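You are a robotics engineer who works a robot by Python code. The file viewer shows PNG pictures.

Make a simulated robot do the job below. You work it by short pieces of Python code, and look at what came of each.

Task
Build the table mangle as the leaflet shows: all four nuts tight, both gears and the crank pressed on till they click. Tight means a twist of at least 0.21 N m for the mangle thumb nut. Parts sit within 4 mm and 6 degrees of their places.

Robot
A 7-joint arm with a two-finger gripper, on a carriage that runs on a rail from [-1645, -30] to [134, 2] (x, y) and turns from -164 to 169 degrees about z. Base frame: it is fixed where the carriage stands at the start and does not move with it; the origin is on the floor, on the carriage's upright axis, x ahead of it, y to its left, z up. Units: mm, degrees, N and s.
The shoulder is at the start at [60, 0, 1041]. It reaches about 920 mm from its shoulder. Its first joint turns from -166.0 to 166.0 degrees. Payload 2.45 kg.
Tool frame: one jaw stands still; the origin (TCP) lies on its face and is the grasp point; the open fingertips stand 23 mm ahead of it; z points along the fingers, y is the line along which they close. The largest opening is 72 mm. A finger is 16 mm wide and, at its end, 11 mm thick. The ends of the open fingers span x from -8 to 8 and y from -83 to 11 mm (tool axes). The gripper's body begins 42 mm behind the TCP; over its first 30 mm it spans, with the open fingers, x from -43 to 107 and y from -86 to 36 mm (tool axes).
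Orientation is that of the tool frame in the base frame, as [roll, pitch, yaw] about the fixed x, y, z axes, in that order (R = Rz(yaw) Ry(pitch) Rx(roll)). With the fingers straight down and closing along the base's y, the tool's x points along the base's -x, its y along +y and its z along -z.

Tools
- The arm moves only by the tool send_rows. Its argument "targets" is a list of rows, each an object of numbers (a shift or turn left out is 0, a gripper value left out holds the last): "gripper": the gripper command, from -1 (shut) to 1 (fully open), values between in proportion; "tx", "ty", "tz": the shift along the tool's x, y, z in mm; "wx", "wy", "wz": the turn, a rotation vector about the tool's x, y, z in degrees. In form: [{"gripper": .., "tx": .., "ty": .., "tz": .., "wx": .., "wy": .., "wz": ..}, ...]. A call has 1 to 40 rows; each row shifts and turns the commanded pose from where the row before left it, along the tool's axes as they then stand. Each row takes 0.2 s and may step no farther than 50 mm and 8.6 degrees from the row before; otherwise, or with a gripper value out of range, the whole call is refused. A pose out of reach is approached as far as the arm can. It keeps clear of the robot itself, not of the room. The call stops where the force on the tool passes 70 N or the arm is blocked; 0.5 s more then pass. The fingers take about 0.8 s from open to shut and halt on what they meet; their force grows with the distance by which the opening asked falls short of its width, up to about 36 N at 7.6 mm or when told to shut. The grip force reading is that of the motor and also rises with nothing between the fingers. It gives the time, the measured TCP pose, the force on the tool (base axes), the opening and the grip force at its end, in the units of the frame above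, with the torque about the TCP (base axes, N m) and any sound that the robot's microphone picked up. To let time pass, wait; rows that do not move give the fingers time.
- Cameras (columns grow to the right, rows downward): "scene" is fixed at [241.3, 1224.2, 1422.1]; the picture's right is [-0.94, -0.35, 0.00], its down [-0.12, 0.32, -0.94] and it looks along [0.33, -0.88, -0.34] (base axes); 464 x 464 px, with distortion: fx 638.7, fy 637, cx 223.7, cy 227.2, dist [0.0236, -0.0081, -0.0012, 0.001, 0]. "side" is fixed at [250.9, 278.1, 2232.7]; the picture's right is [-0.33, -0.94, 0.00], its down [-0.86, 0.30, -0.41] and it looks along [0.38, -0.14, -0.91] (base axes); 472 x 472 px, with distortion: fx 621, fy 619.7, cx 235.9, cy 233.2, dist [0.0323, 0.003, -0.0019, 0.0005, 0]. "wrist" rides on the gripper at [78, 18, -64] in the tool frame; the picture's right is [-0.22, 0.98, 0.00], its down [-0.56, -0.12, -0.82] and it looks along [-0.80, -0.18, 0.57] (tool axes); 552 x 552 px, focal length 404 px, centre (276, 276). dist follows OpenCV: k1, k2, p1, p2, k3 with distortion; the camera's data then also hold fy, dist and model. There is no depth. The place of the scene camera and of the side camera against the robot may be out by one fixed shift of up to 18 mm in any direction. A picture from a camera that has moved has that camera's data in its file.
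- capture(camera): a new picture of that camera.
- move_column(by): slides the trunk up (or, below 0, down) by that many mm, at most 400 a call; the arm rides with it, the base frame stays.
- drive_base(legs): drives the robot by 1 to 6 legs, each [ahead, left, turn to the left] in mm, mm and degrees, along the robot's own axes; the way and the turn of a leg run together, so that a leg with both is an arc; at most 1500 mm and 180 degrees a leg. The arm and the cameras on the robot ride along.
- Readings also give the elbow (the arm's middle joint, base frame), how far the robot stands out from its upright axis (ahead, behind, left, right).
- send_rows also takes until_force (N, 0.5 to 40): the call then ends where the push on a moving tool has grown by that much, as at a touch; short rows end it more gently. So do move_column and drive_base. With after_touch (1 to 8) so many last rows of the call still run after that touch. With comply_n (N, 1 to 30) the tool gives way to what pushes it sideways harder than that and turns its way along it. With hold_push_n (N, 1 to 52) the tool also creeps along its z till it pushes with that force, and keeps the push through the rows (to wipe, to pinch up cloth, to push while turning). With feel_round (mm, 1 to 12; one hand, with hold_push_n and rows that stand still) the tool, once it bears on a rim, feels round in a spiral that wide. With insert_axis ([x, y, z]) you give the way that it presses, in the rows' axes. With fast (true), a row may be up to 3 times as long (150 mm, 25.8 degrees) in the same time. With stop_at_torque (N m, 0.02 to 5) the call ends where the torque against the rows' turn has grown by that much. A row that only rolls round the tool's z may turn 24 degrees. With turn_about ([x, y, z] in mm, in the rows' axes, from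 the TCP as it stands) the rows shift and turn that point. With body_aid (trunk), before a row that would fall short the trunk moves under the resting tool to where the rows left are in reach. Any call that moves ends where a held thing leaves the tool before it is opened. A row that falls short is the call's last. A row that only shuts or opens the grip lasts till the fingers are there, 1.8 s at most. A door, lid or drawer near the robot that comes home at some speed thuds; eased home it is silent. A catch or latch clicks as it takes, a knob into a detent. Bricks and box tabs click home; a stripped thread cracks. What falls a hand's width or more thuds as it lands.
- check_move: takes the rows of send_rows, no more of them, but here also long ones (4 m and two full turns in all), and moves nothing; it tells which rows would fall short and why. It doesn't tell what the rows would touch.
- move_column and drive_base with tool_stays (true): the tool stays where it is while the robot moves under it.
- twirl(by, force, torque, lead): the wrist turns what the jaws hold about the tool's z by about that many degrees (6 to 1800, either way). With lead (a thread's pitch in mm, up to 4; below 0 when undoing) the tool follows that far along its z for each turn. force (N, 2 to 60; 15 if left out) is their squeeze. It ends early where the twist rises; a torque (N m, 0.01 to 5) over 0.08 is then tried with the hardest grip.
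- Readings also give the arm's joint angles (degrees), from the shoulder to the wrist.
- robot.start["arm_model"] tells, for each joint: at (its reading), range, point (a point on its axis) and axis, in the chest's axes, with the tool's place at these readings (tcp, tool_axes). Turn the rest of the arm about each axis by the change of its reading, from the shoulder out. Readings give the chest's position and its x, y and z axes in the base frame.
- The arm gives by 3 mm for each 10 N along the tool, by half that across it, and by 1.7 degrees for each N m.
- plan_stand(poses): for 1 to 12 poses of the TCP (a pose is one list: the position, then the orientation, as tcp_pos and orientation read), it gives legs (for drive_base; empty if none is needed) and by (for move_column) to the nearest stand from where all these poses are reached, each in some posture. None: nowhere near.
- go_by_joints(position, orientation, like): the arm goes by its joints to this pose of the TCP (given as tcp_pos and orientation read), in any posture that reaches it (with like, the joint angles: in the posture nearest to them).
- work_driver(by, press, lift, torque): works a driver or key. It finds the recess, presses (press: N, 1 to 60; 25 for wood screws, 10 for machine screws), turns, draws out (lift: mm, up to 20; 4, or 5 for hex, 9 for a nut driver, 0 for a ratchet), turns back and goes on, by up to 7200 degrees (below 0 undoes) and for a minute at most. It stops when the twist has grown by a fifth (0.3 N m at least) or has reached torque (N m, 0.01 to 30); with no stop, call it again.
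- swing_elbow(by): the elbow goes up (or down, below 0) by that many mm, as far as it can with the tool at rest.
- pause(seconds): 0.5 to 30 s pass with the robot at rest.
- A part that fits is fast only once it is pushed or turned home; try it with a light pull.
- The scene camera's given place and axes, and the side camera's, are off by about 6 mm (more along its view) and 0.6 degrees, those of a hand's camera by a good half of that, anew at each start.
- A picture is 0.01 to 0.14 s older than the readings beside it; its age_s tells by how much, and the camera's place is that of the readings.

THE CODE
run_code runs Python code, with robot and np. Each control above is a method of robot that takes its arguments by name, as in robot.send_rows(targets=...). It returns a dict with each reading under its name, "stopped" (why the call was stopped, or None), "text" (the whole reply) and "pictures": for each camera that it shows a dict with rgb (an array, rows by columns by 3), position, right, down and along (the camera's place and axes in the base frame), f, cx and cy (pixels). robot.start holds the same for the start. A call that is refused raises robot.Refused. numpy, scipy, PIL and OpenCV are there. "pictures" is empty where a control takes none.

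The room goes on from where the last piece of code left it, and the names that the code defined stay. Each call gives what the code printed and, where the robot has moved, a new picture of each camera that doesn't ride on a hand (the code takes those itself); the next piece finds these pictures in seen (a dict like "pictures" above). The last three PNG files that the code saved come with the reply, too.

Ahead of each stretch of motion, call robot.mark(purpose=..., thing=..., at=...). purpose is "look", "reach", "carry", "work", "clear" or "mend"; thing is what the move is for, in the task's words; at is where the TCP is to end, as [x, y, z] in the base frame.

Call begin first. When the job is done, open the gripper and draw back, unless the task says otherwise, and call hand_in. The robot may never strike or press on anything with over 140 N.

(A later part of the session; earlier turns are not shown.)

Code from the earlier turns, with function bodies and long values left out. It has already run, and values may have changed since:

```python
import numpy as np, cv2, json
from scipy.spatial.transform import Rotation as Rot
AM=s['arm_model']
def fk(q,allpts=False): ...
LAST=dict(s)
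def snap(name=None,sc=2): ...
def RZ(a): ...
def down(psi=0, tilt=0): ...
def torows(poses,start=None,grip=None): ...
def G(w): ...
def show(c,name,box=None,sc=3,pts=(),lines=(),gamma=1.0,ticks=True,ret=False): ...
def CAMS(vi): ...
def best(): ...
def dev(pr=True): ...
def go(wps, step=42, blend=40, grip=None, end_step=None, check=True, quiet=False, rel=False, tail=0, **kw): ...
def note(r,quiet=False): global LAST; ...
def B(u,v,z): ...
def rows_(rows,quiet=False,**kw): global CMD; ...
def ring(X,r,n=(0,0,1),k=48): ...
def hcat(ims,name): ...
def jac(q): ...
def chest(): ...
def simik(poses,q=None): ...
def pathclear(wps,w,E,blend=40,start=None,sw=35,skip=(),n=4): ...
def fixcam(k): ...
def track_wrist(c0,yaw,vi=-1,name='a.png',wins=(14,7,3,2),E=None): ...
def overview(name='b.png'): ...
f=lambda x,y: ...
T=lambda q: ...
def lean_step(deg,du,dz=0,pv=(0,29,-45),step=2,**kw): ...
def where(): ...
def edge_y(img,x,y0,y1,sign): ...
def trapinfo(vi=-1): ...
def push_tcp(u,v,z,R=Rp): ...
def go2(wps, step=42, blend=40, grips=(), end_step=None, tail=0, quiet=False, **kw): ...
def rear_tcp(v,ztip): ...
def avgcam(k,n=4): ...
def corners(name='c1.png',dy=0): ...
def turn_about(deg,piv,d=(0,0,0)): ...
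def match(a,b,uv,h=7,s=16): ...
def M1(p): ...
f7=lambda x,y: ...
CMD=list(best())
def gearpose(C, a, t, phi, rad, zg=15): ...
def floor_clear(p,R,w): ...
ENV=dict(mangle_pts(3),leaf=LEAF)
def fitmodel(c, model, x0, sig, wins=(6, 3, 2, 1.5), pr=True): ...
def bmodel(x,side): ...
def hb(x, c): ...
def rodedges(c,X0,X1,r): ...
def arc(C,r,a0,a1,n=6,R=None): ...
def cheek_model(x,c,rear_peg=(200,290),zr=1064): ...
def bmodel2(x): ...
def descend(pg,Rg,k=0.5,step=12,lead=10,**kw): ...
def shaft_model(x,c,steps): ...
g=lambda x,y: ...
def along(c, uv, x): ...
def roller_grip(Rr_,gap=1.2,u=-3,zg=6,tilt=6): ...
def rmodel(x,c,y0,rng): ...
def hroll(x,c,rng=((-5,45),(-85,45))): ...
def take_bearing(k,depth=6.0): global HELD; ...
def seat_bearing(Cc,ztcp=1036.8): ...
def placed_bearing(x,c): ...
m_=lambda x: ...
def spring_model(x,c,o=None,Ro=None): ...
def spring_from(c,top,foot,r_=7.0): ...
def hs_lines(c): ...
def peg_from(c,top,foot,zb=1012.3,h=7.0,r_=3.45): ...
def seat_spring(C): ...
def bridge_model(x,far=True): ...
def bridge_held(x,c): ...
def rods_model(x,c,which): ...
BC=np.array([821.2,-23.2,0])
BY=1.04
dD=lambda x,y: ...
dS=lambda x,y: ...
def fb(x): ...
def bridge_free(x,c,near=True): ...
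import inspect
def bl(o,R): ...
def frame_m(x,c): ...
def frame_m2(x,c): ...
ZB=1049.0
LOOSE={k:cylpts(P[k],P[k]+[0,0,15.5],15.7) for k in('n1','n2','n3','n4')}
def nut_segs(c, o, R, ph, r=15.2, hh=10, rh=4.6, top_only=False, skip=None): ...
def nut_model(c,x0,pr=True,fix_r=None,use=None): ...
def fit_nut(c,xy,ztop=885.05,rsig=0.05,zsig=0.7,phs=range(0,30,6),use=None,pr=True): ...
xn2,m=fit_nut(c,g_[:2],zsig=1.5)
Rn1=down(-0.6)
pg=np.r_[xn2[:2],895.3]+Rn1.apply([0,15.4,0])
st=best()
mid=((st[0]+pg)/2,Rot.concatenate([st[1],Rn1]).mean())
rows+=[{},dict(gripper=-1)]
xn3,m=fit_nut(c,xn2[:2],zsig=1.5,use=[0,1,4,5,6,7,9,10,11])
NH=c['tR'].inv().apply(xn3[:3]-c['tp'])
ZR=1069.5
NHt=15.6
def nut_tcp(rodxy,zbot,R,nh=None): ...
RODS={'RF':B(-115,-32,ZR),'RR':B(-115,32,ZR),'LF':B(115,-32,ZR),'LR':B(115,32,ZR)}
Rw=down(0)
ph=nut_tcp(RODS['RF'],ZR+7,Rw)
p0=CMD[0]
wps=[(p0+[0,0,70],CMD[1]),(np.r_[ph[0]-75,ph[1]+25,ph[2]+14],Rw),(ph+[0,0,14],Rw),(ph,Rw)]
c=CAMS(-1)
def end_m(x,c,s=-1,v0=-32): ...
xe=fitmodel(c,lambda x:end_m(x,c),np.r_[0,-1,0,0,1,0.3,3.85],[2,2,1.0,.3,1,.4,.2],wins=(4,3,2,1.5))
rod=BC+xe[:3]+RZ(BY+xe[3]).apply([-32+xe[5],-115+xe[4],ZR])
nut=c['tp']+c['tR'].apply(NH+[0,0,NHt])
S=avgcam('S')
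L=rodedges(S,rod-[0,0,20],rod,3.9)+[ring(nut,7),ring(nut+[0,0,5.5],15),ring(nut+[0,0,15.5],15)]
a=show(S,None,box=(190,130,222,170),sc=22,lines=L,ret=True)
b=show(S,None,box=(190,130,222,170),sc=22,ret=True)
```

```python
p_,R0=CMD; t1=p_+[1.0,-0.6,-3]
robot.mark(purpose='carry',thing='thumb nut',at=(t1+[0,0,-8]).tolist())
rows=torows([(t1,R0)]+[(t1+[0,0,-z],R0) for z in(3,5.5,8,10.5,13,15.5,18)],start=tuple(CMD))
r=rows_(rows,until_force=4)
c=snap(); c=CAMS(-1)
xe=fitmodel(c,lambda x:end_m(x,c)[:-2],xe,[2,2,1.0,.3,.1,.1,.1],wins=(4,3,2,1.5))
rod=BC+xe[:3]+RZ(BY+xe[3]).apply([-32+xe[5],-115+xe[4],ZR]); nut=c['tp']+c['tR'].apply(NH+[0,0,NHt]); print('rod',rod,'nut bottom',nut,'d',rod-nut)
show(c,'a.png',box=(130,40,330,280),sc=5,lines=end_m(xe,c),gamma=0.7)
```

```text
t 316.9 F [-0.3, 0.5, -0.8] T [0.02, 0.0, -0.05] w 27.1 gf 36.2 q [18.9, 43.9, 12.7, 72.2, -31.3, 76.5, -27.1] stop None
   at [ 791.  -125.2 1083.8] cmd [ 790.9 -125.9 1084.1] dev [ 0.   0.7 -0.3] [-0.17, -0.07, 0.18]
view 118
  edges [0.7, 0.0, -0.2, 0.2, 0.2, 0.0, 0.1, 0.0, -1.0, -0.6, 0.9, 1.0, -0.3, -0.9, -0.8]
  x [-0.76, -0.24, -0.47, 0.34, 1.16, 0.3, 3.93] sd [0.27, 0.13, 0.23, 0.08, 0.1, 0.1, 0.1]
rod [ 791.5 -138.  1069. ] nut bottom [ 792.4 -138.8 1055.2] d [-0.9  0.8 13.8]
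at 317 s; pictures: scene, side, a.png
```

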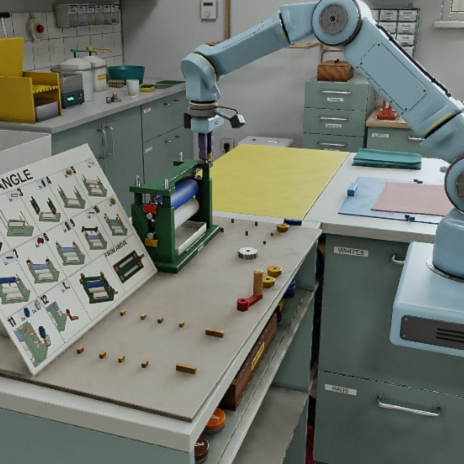

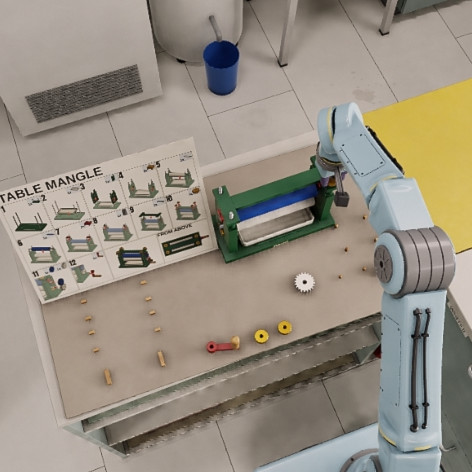

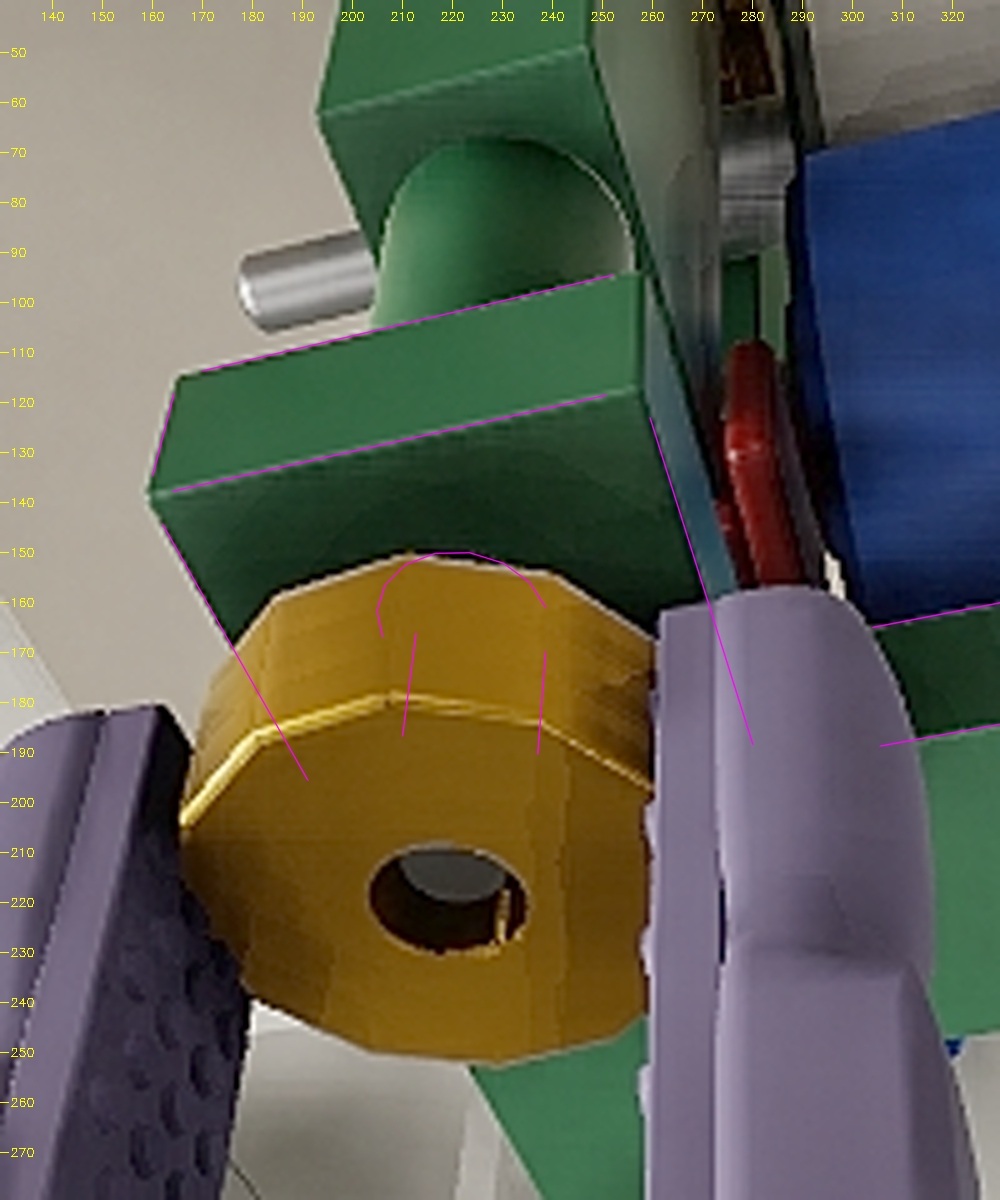

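```python
rows=[dict(tz=1.5)]*6
r=rows_(rows,until_force=4)
c=snap(); c=CAMS(-1)
def end_m2(x,c,s=-1):
    R=RZ(BY+x[3]); T=lambda u,v,z:BC+x[:3]+R.apply([v,u,z])
    sg=[[T(s*102,-44.92,ZB-11.7),T(s*128,-44.92,ZB-11.7)],[T(s*129.6,-44.92,ZB-2),T(s*129.6,-44.92,ZB-10)],[T(s*102,-44.92,ZB),T(s*128,-44.92,ZB)],[T(s*129.6,-43,ZB),T(s*129.6,-36,ZB)]]
    sg+=[[T(s*80,-15.9,ZB),T(0,-15.9,ZB)],[T(s*80,-15.9,ZB-11.7),T(0,-15.9,ZB-11.7)],[T(s*60,15.9,ZB),T(0,15.9,ZB)]]
    return sg
xe2=fitmodel(c,lambda x:end_m2(x,c),xe[:4],[2,2,1.5,.2],wins=(4,3,2,1.5))
rod=BC+xe2[:3]+RZ(BY+xe2[3]).apply([-32+xe[5],-115+xe[4],ZR]); nut=c['tp']+c['tR'].apply(NH+[0,0,NHt]); print('rod',rod,'nut bottom',nut,'d',rod-nut)
show(c,'a.png',box=(130,40,330,280),sc=5,lines=end_m2(xe2,c),gamma=0.7)
S=avgcam('S'); show(S,'b.png',box=(190,140,222,175),sc=22)
```

```text
t 318.1 F [0.2, 0.9, 0.5] T [0.02, 0.04, -0.03] w 27.1 gf 35.9 q [18.9, 44.0, 12.7, 72.5, -31.2, 76.1, -26.9] stop stopped in row 3: the force on the tool changed by as much as was asked; the commanded pose now lies on the row's line, as far along as the tool got
   > stopped in row 3: the force on the tool changed by as much as was asked; the commanded pose now lies on the row's line, as far along as the tool got
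   at [ 790.9 -125.6 1082.2] cmd [ 790.9 -125.9 1082.2] dev [-0.1  0.3 -0. ] [-0.04, -0.05, 0.13]
view 119
  edges [-0.4, 0.1, 0.4, 0.1, -0.2, 0.1, 0.1]
  x [0.31, -1.33, -0.24, 0.24] sd [0.32, 0.22, 0.27, 0.08]
rod [ 792.4 -139.  1069.3] nut bottom [ 792.3 -139.1 1053.6] d [ 0.1  0.  15.7]
at 318 s; pictures: scene, side, a.png, b.png
```

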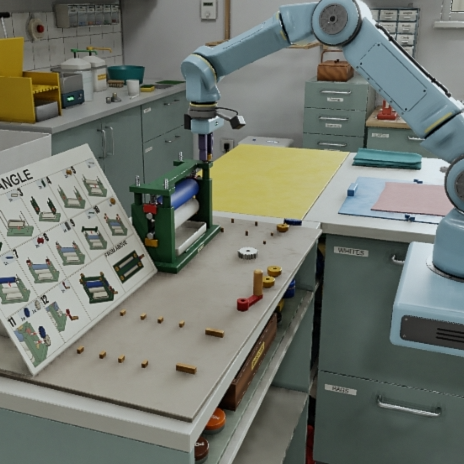

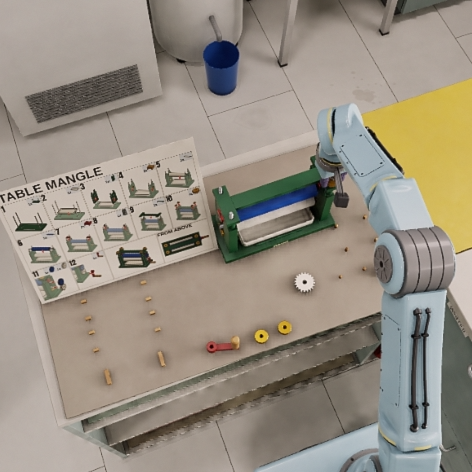

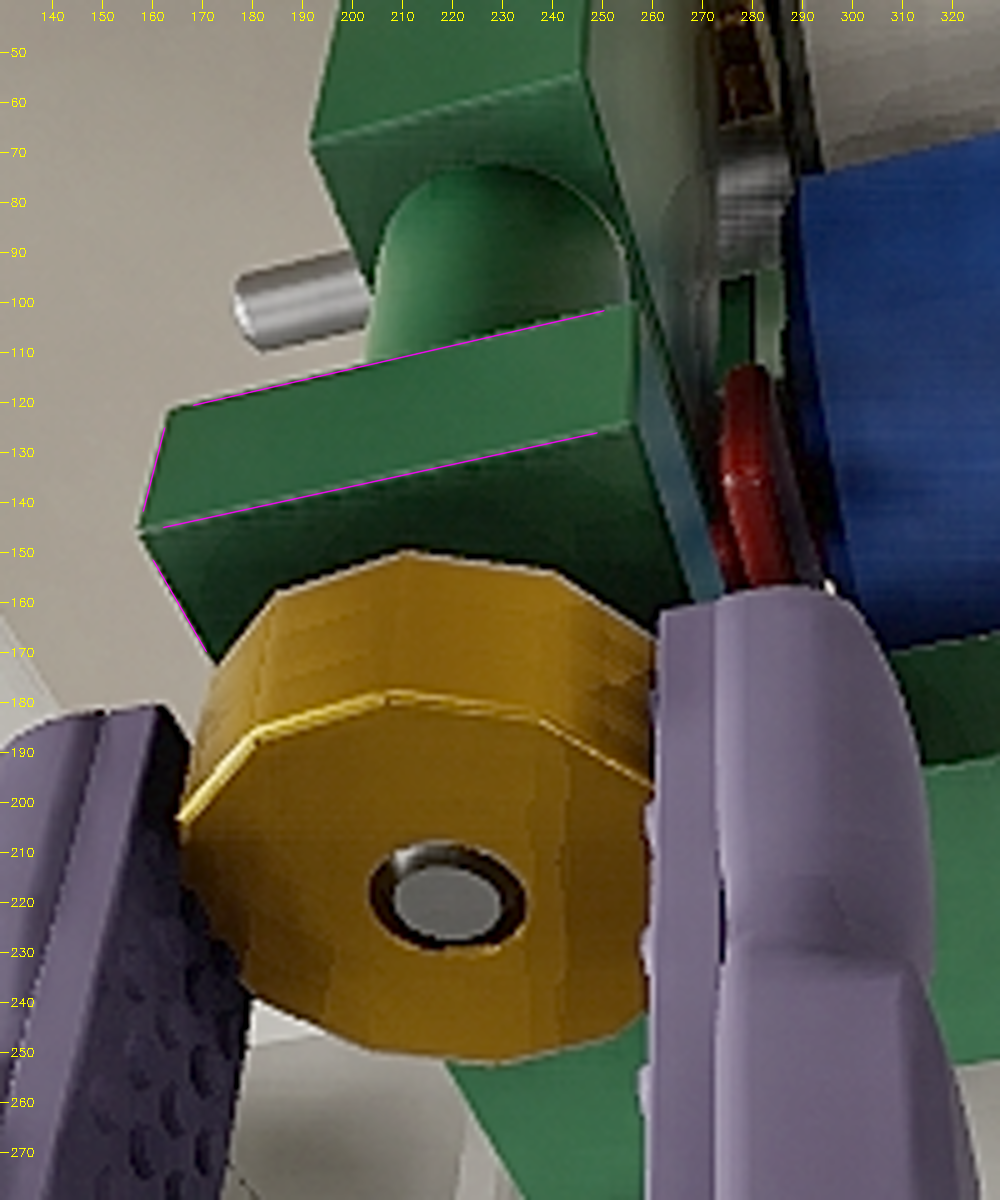

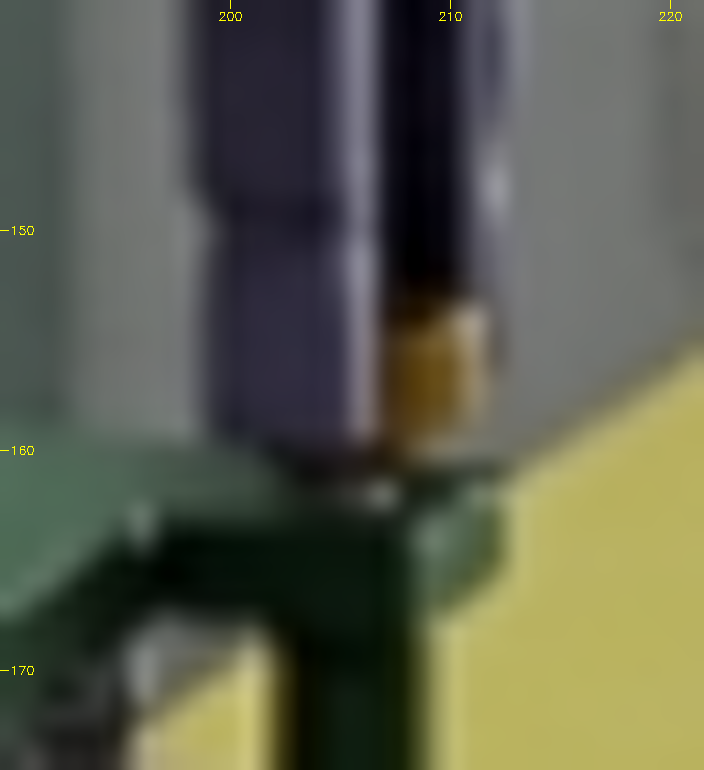

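```python
def about_cmd(cmd,rows,pt):
    p,R=cmd; pt=np.array(pt,float)
    for r_ in rows:
        q=p+R.apply(pt+[r_.get('tx',0),r_.get('ty',0),r_.get('tz',0)]); R=R*Rot.from_rotvec(np.radians([r_.get('wx',0),r_.get('wy',0),r_.get('wz',0)])); p=q-R.apply(pt)
    return [p,R]
def rows_about(rows,pt,**kw):
    global CMD
    r=note(robot.send_rows(targets=rows,turn_about=[float(v) for v in pt],**kw))
    CMD=list(best()) if r['stopped'] or kw.get('hold_push_n') else about_cmd(CMD,rows,pt)
    dev(); return r
pt=[NH[0],NH[1],0]; rows=[dict(tz=0.9)]+[dict(wz=w) for w in(12,20,24,20,14)]
robot.mark(purpose='work',thing='thumb nut',at=about_cmd(CMD,rows,pt)[0].tolist())
r=rows_about(rows,pt,stop_at_torque=0.2)
c=snap(); c=CAMS(-1); show(c,'a.png',sc=2,gamma=0.7); print(c['tp']+c['tR'].apply(NH+[0,0,NHt]))
```

```text
Traceback (most recent call last):
  File "code194", line 13, in <module>
    r=rows_about(rows,pt,stop_at_torque=0.2)
  File "code194", line 8, in rows_about
    r=note(robot.send_rows(targets=rows,turn_about=[float(v) for v in pt],**kw))
           ~~~~~~~~~~~~~~~^^^^^^^^^^^^^^^^^^^^^^^^^^^^^^^^^^^^^^^^^^^^^^^^^^^^^
Refused: row 2 steps farther than a row can; nothing moved
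at 318 s; pictures: scene, side
```

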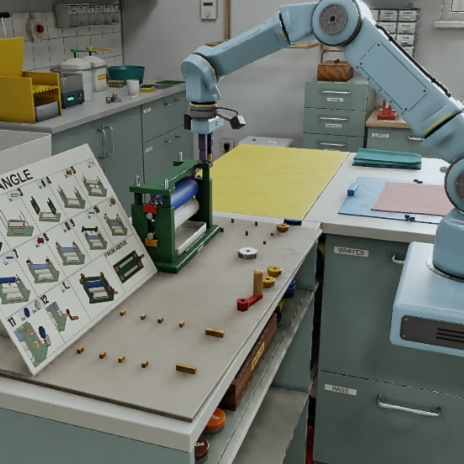

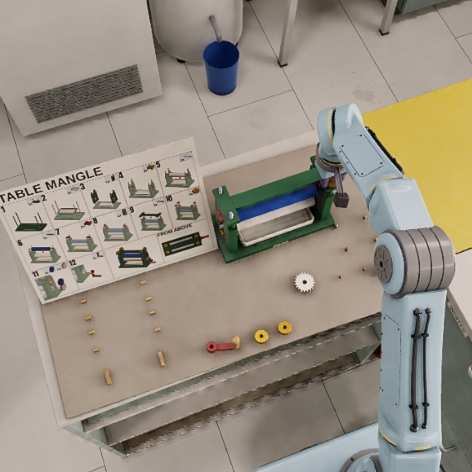

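```python
rows=[dict(tz=0.9,wz=6)]+[dict(wz=8.4)]*10
r=rows_about(rows,pt,stop_at_torque=0.2)
c=snap(); c=CAMS(-1); show(c,'a.png',sc=2,gamma=0.7); print(c['tp']+c['tR'].apply(NH+[0,0,NHt]))
```

```text
t 320.7 F [-6.2, -0.6, 2.6] T [-0.02, 0.01, 0.04] w 27.1 gf 35.3 q [8.0, 46.8, -9.6, 66.6, -15.1, 79.7, 49.9] stop None
   at [ 804.5 -137.  1081.9] cmd [ 805.8 -138.  1081.3] dev [-1.2  1.   0.6] [-0.01, 0.21, -0.03]
view 120
[ 791.  -138.3 1053.3]
at 321 s; pictures: scene, side, a.png
```

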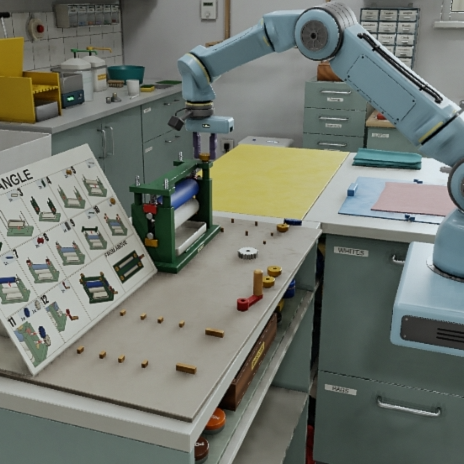

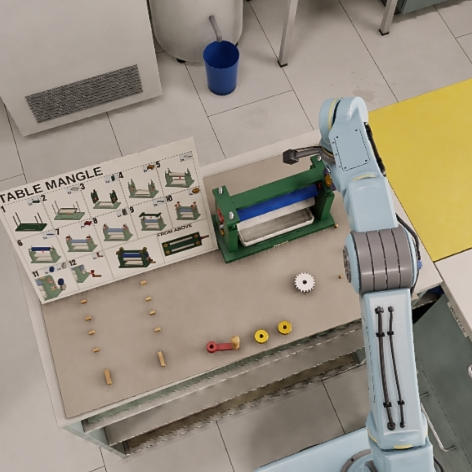

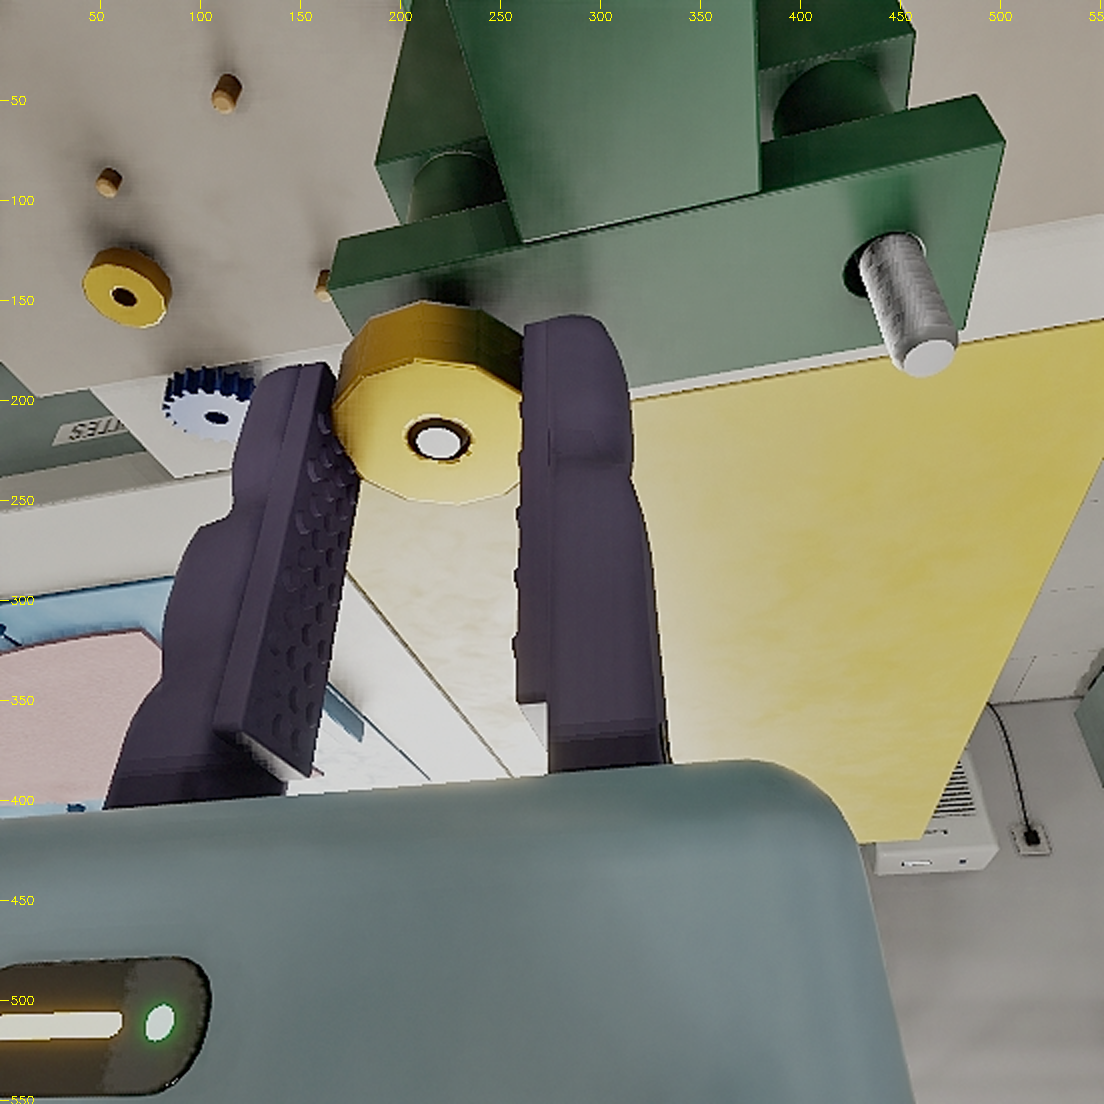

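```python
AX=np.array([791.3,-139.0]); zt=1080.8
def ax_pose(AX,z,psi,half): R=down(psi); return (np.r_[AX,z]+R.apply([0,half,0]),R)
robot.mark(purpose='work',thing='thumb nut',at=ax_pose(AX,zt,45,14.3)[0].tolist())
rows=torows([ax_pose(AX,zt+0.5,-90,18.5)],start=tuple(CMD)); rows[0]['gripper']=G(38); rows+=[{}]
poses=[ax_pose(AX,zt+0.5,-90,18.5)]+[ax_pose(AX,zt,a,18.5) for a in(-80,-62,-41,-20,1,20,36,45)]+[ax_pose(AX,zt,45,14.3)]
rows+=torows(poses[1:],start=poses[0]); rows[-1]['gripper']=G(31); rows+=[dict(gripper=G(25))]
r=rows_(rows,fast=True)
c=snap(); c=CAMS(-1); show(c,'a.png',sc=2,gamma=0.7)
xq,m=fit_nut(c,AX,ztop=1069,zsig=1.5,use=None)
```

```text
t 323.3 F [0.8, -1.2, 1.3] T [-0.01, 0.01, 0.03] w 27.6 gf 9.3 q [24.5, 44.1, 21.9, 74.6, -38.2, 76.0, -67.7] stop None
   at [ 782.2 -129.4 1081.1] cmd [ 781.2 -128.9 1080.8] dev [ 1.  -0.6  0.3] [-0.1, 0.05, 0.42]
view 121
nut [791.16, -139.67, 1069.05, 22.35, 15.2, 10.3, 4.44] err 0.29 121 in tool [  1.  -13.6  12.1]
at 323 s; pictures: scene, side, a.png
```

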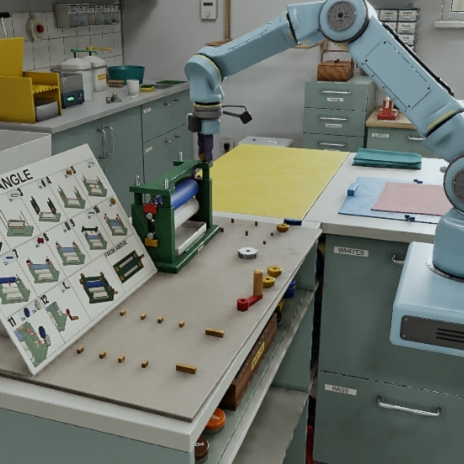

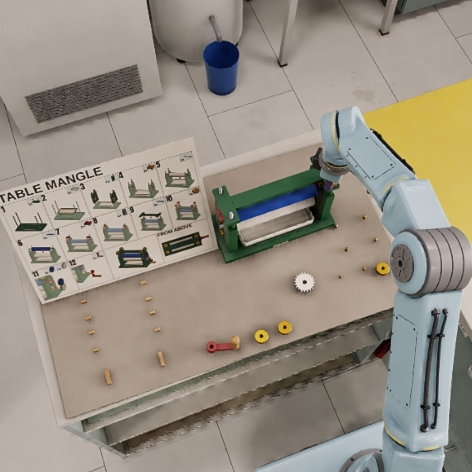

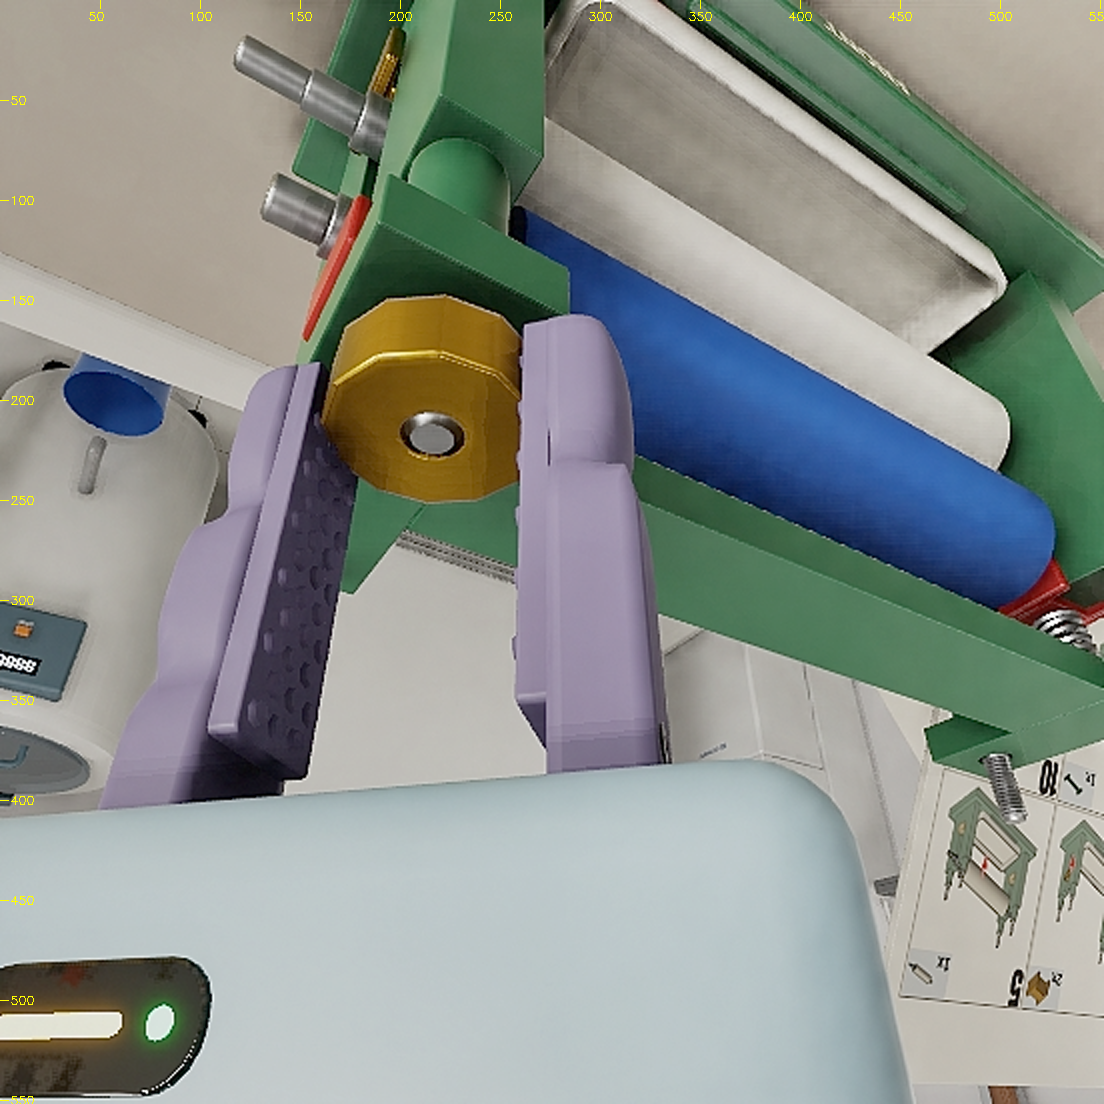

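```python
def tw(**kw):
    global CMD
    r=note(robot.twirl(**kw)); CMD=list(best()); print('   at',CMD[0],CMD[1].as_euler('xyz',degrees=True).round(1).tolist(),'mid',CMD[0]+CMD[1].apply([0,-r['width']/2,0])); return r
r=tw(by=360,lead=1.25,torque=0.3,force=15)
c=snap(); c=CAMS(-1); show(c,'a.png',sc=2,gamma=0.7)
xq,m=fit_nut(c,AX,ztop=1068,zsig=1.5,use=None)
```

```text
t 351.7 F [-0.1, 1.2, 0.2] T [0.01, -0.01, 0.05] w 26.8 gf 36.4 q [-16.9, 90.8, -117.9, 75.5, 28.2, 159.2, 173.1] stop the arm has no room for the strokes
   > fingers rolled: 313.0
   > strokes: 5
   > stopped: the arm has no room for the strokes
   at [ 778.  -135.1 1079.4] [179.8, -0.2, -119.5] mid [ 789.6 -141.7 1079.4]
view 122
nut [790.21, -139.99, 1068.34, 22.01, 15.2, 10.36, 4.45] err 0.36 128 in tool [ -1.8 -13.1  11. ]
at 352 s; pictures: scene, side, a.png
```

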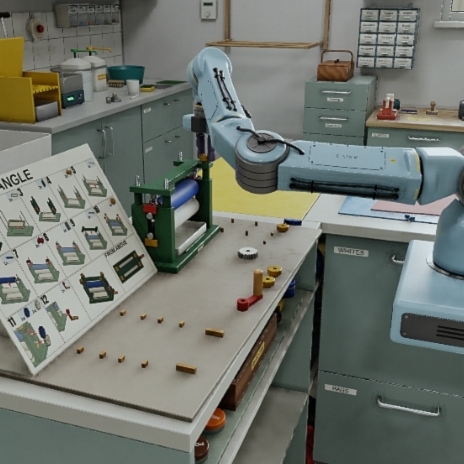

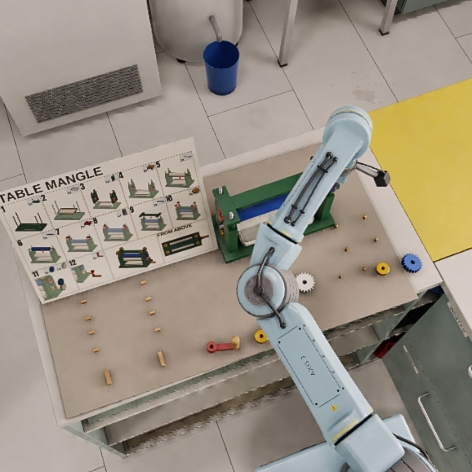

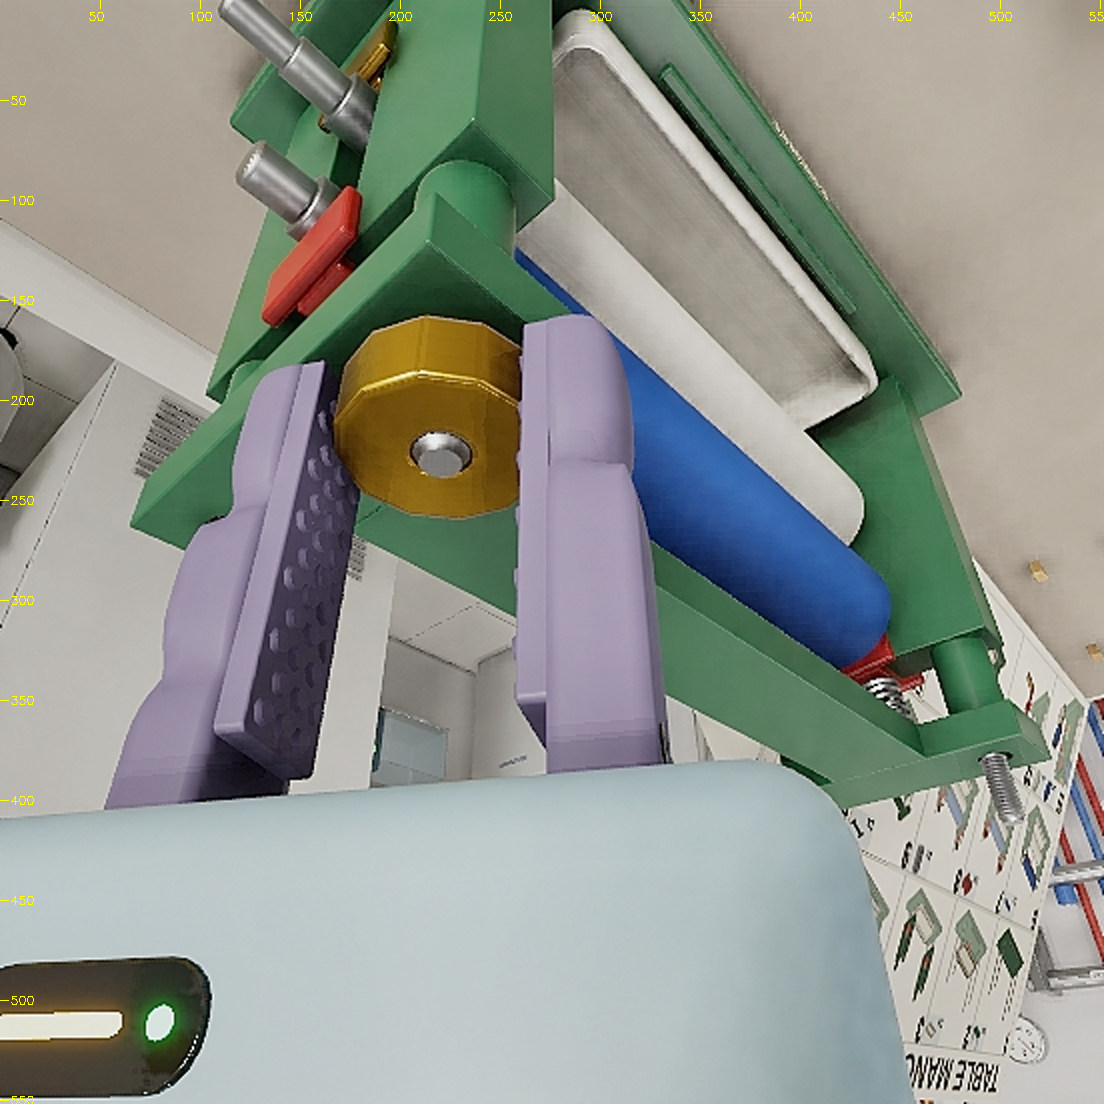

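```python
print(LAST['text']); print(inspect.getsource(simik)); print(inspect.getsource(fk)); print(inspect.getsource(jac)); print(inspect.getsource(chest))
print([(j['range']) for j in robot.start['arm_model']['joints']] if 'joints' in robot.start['arm_model'] else robot.start['arm_model'])
S=avgcam('S'); D=avgcam('D')
Lb=bl(B(0,-0,ZB),RZ(BY))
a=show(S,None,box=(110,30,330,290),sc=4,lines=Lb,ret=True); b=show(D,None,box=(190,90,430,350),sc=4,lines=Lb,ret=True); hcat([a,b],'b.png')
```

```text
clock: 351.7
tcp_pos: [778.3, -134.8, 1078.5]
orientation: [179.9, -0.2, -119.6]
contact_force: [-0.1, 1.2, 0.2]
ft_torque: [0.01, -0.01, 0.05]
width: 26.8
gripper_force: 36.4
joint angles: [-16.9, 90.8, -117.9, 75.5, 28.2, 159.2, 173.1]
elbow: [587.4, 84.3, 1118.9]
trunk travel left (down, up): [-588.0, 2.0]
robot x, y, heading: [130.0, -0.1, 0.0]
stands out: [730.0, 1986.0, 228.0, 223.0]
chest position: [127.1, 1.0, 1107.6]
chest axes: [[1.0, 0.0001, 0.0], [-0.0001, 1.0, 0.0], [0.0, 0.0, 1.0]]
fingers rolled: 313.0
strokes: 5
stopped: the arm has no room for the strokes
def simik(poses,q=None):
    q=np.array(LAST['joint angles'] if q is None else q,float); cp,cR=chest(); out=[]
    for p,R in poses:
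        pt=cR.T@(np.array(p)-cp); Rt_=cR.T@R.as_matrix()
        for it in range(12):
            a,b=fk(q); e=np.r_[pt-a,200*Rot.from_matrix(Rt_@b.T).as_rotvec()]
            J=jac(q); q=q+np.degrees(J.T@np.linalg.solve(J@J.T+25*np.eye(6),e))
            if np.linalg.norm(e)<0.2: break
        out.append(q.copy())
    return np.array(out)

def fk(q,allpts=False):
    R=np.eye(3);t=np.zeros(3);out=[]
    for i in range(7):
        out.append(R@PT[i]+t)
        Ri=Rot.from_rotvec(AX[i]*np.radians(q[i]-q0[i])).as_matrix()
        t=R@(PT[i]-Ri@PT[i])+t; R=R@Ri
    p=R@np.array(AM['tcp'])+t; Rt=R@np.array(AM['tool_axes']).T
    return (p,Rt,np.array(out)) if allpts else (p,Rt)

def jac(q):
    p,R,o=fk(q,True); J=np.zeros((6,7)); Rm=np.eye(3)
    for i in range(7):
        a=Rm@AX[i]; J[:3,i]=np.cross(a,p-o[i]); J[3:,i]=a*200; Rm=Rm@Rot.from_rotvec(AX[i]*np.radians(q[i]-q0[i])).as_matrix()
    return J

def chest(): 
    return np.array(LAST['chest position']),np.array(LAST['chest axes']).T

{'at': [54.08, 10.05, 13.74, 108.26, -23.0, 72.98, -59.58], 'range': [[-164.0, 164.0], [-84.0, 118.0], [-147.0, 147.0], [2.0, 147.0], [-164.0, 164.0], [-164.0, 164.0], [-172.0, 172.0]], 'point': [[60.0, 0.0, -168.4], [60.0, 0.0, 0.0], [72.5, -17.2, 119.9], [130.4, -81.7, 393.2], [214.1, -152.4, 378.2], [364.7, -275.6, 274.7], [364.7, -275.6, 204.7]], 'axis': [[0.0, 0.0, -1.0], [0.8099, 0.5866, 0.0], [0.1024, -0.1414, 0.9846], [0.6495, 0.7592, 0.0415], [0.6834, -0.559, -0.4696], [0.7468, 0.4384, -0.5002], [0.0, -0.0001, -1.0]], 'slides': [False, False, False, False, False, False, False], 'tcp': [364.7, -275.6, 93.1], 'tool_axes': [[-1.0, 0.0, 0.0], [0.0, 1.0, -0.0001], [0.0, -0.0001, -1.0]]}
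at 352 s; pictures: b.png
```

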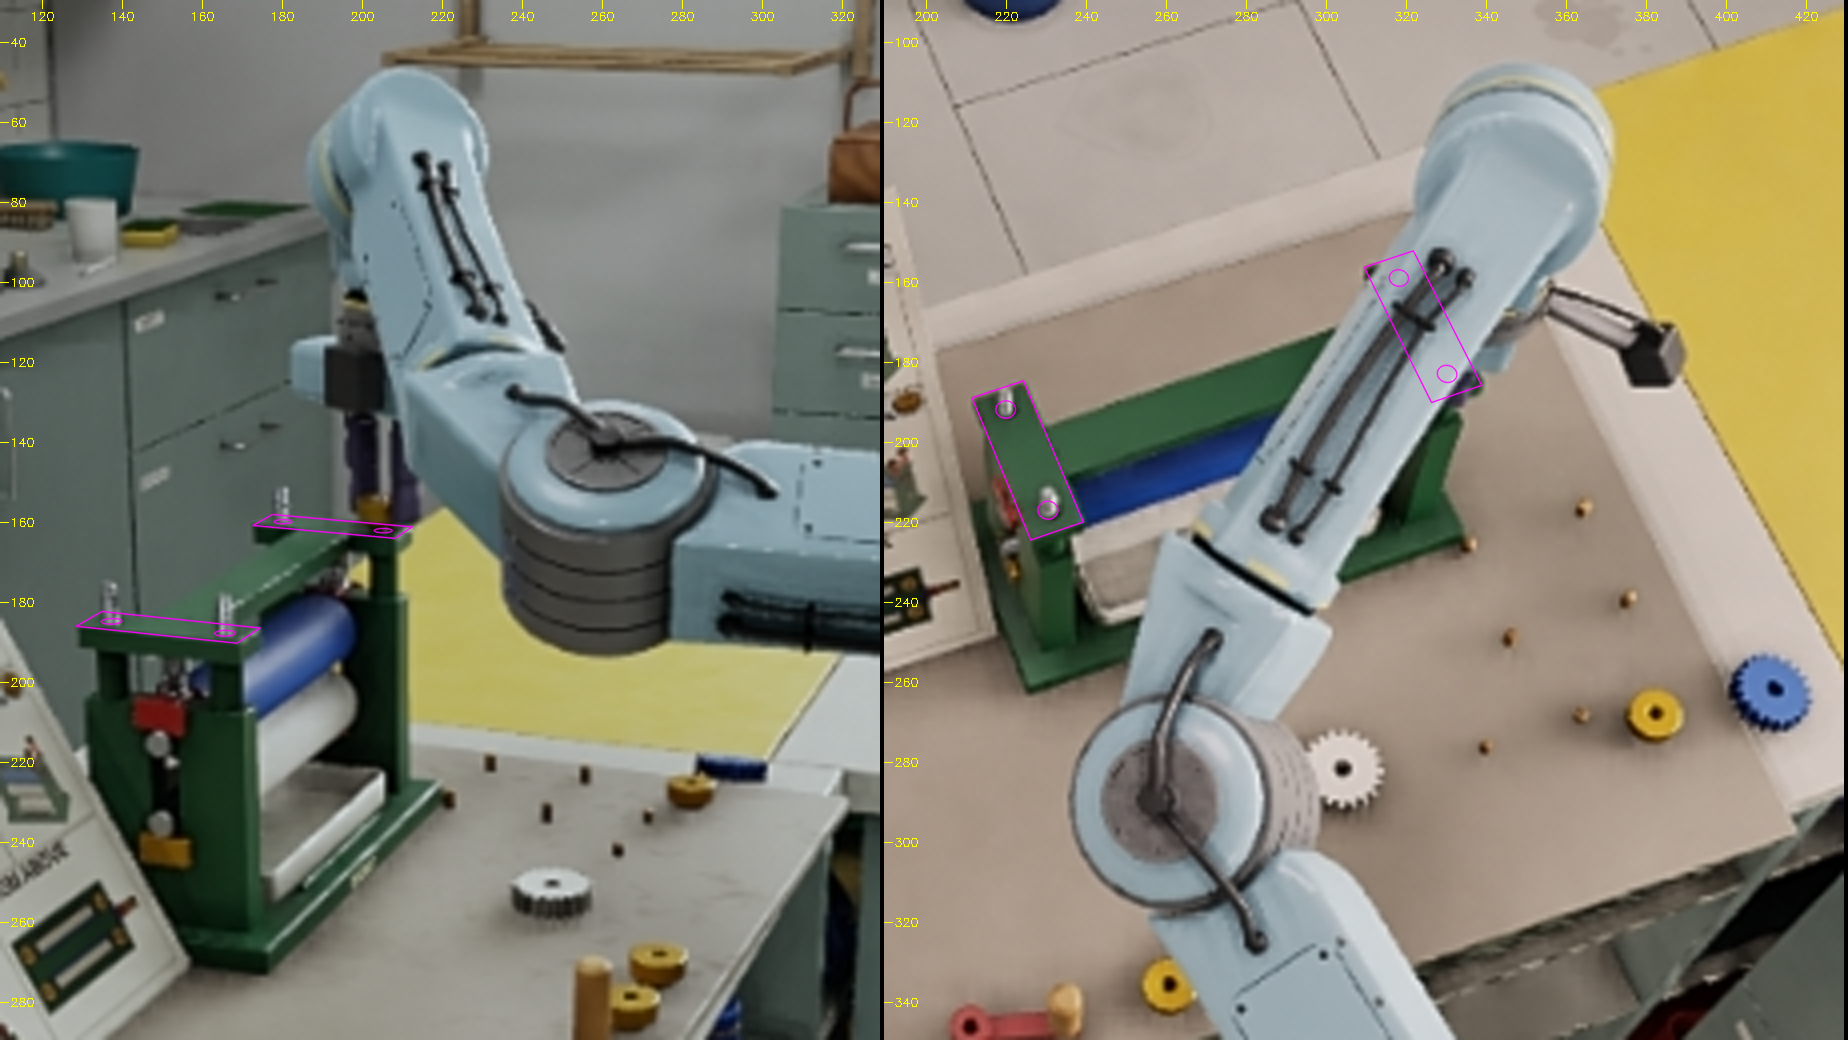

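```python
AX=np.array(AM['axis'],float); AXY=np.array([791.0,-139.3])
def elb(q): cp,cR=chest(); return cp+cR@fk(q,True)[2][3]
print(elb(LAST['joint angles']))
# check of the simulation on the last known return stroke
print(simik([ax_pose(AXY,1081,a,18.5) for a in np.linspace(-90,45,15)],q=[8.0,46.8,-9.6,66.6,-15.1,79.7,49.9])[-1].round(1))
ps_=np.linspace(-299.5,75,41); Q=simik([ax_pose(AXY,1079.4,a,18.5) for a in ps_])
for a,q in list(zip(ps_,Q))[::4]: print(round(a),q.round(0),elb(q).round(0))
Qf=simik([ax_pose(AXY,1081,a,14) for a in np.linspace(45,-299.5,41)],q=[24.5,44.1,21.9,74.6,-38.2,76.0,-67.7]); print(Qf[::8].round(0))
```

```text
[ 585.5   86.8 1119.8]
[ 24.3  43.8  21.7  76.1 -37.5  74.5 -66.4]
-300 [ -18.   91. -118.   77.   28.  159.  173.] [ 584.   94. 1120.]
-262 [ -19.   87. -111.   77.   34.  144.  146.] [ 582.   96. 1145.]
-225 [ -18.   81. -103.   74.   37.  132.  119.] [ 578.   92. 1177.]
-187 [-17.  76. -94.  71.  36. 121.  91.] [ 574.   82. 1208.]
-150 [-16.  71. -84.  67.  33. 113.  62.] [ 568.   72. 1236.]
-112 [-15.  66. -75.  66.  29. 105.  33.] [ 559.   65. 1261.]
-75 [-15.  62. -65.  66.  24.  98.   3.] [ 549.   61. 1286.]
-37 [-14.  56. -56.  69.  18.  91. -28.] [ 535.   55. 1314.]
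0 [-12.  51. -46.  73.  12.  84. -59.] [ 519.   41. 1341.]
38 [ -7.  47. -36.  76.   6.  78. -90.] [ 505.   19. 1362.]
75 [  -1.   44.  -25.   77.   -1.   74. -122.] [ 494.   -9. 1375.]
[[ 24.  44.  22.  75. -38.  75. -67.]
 [ 15.  45.   7.  71. -27.  76.  -6.]
 [  8.  47. -10.  67. -15.  79.  53.]
 [  0.  48. -27.  69.  -1.  80. 111.]
 [-10.  51. -46.  74.  13.  83. 168.]
 [-18.  58. -66.  75.  25.  93. 225.]]
at 352 s; pictures: none, as the robot has not moved
```

```python
AXY=np.array([791.1,-139.2]); PITCH=1.25
def ease(a0,a1,vmax):
    n=int(np.ceil(abs(a1-a0)/vmax))+1
    w=np.minimum(1,np.minimum(np.arange(n)+1,n-np.arange(n))/2.0); return a0+(a1-a0)*np.cumsum(w)/w.sum()
def back_stroke(AXY,z,a0,a1,gw=24.5,opened=False):
    # open, roll back, shut on the nut
    poses=[ax_pose(AXY,z,a0,18.3)]*(1 if opened else 2)+[ax_pose(AXY,z,a,18.3) for a in ease(a0,a1,22)]+[ax_pose(AXY,z,a1,14.0)]
    rows=torows(poses,start=tuple(CMD)); rows[0]['gripper']=G(37); rows[-1]['gripper']=G(31); rows+=[dict(gripper=G(gw) if gw>0 else -1)]
    return rows_(rows,fast=True)
def fwd_stroke(AXY,z,a0,a1,vmax=17,tq=0.16,half=13.8):
    A=ease(a0,a1,vmax); poses=[ax_pose(AXY,z-PITCH*(a0-a)/360,a,half) for a in A]
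    rows=torows(poses,start=tuple(CMD)); kw=dict(fast=True) if vmax>8.5 else {}
    if tq: kw['stop_at_torque']=tq
    return rows_(rows,**kw)
def psi_now(): return float(np.degrees((CMD[1]*down(0).inv()).as_rotvec()[2]))
robot.mark(purpose='work',thing='thumb nut',at=ax_pose(AXY,1079.8,100,14)[0].tolist())
r=back_stroke(AXY,1079.8,psi_now()-360,100); print(LAST['elbow'])
c=snap(); c=CAMS(-1); show(c,'a.png',sc=2,gamma=0.7)
xq,m=fit_nut(c,AXY,ztop=1068.3,zsig=1.5,use=None)
```

```text
t 356.9 F [-2.3, 0.0, 0.2] T [-0.01, 0.03, 0.03] w 27.6 gf 13.6 q [3.3, 43.8, -18.4, 75.1, -7.0, 74.9, -144.3] stop None
   at [ 778.2 -140.  1080.1] cmd [ 777.3 -141.6 1079.8] dev [0.9 1.7 0.3] [-0.06, 0.27, 0.11]
[494.9, -26.2, 1373.3]
view 123
nut [791.79, -139.82, 1068.51, 21.87, 15.2, 10.3, 4.44] err 0.37 123 in tool [  2.3 -13.5  11.5]
at 357 s; pictures: scene, side, a.png
```

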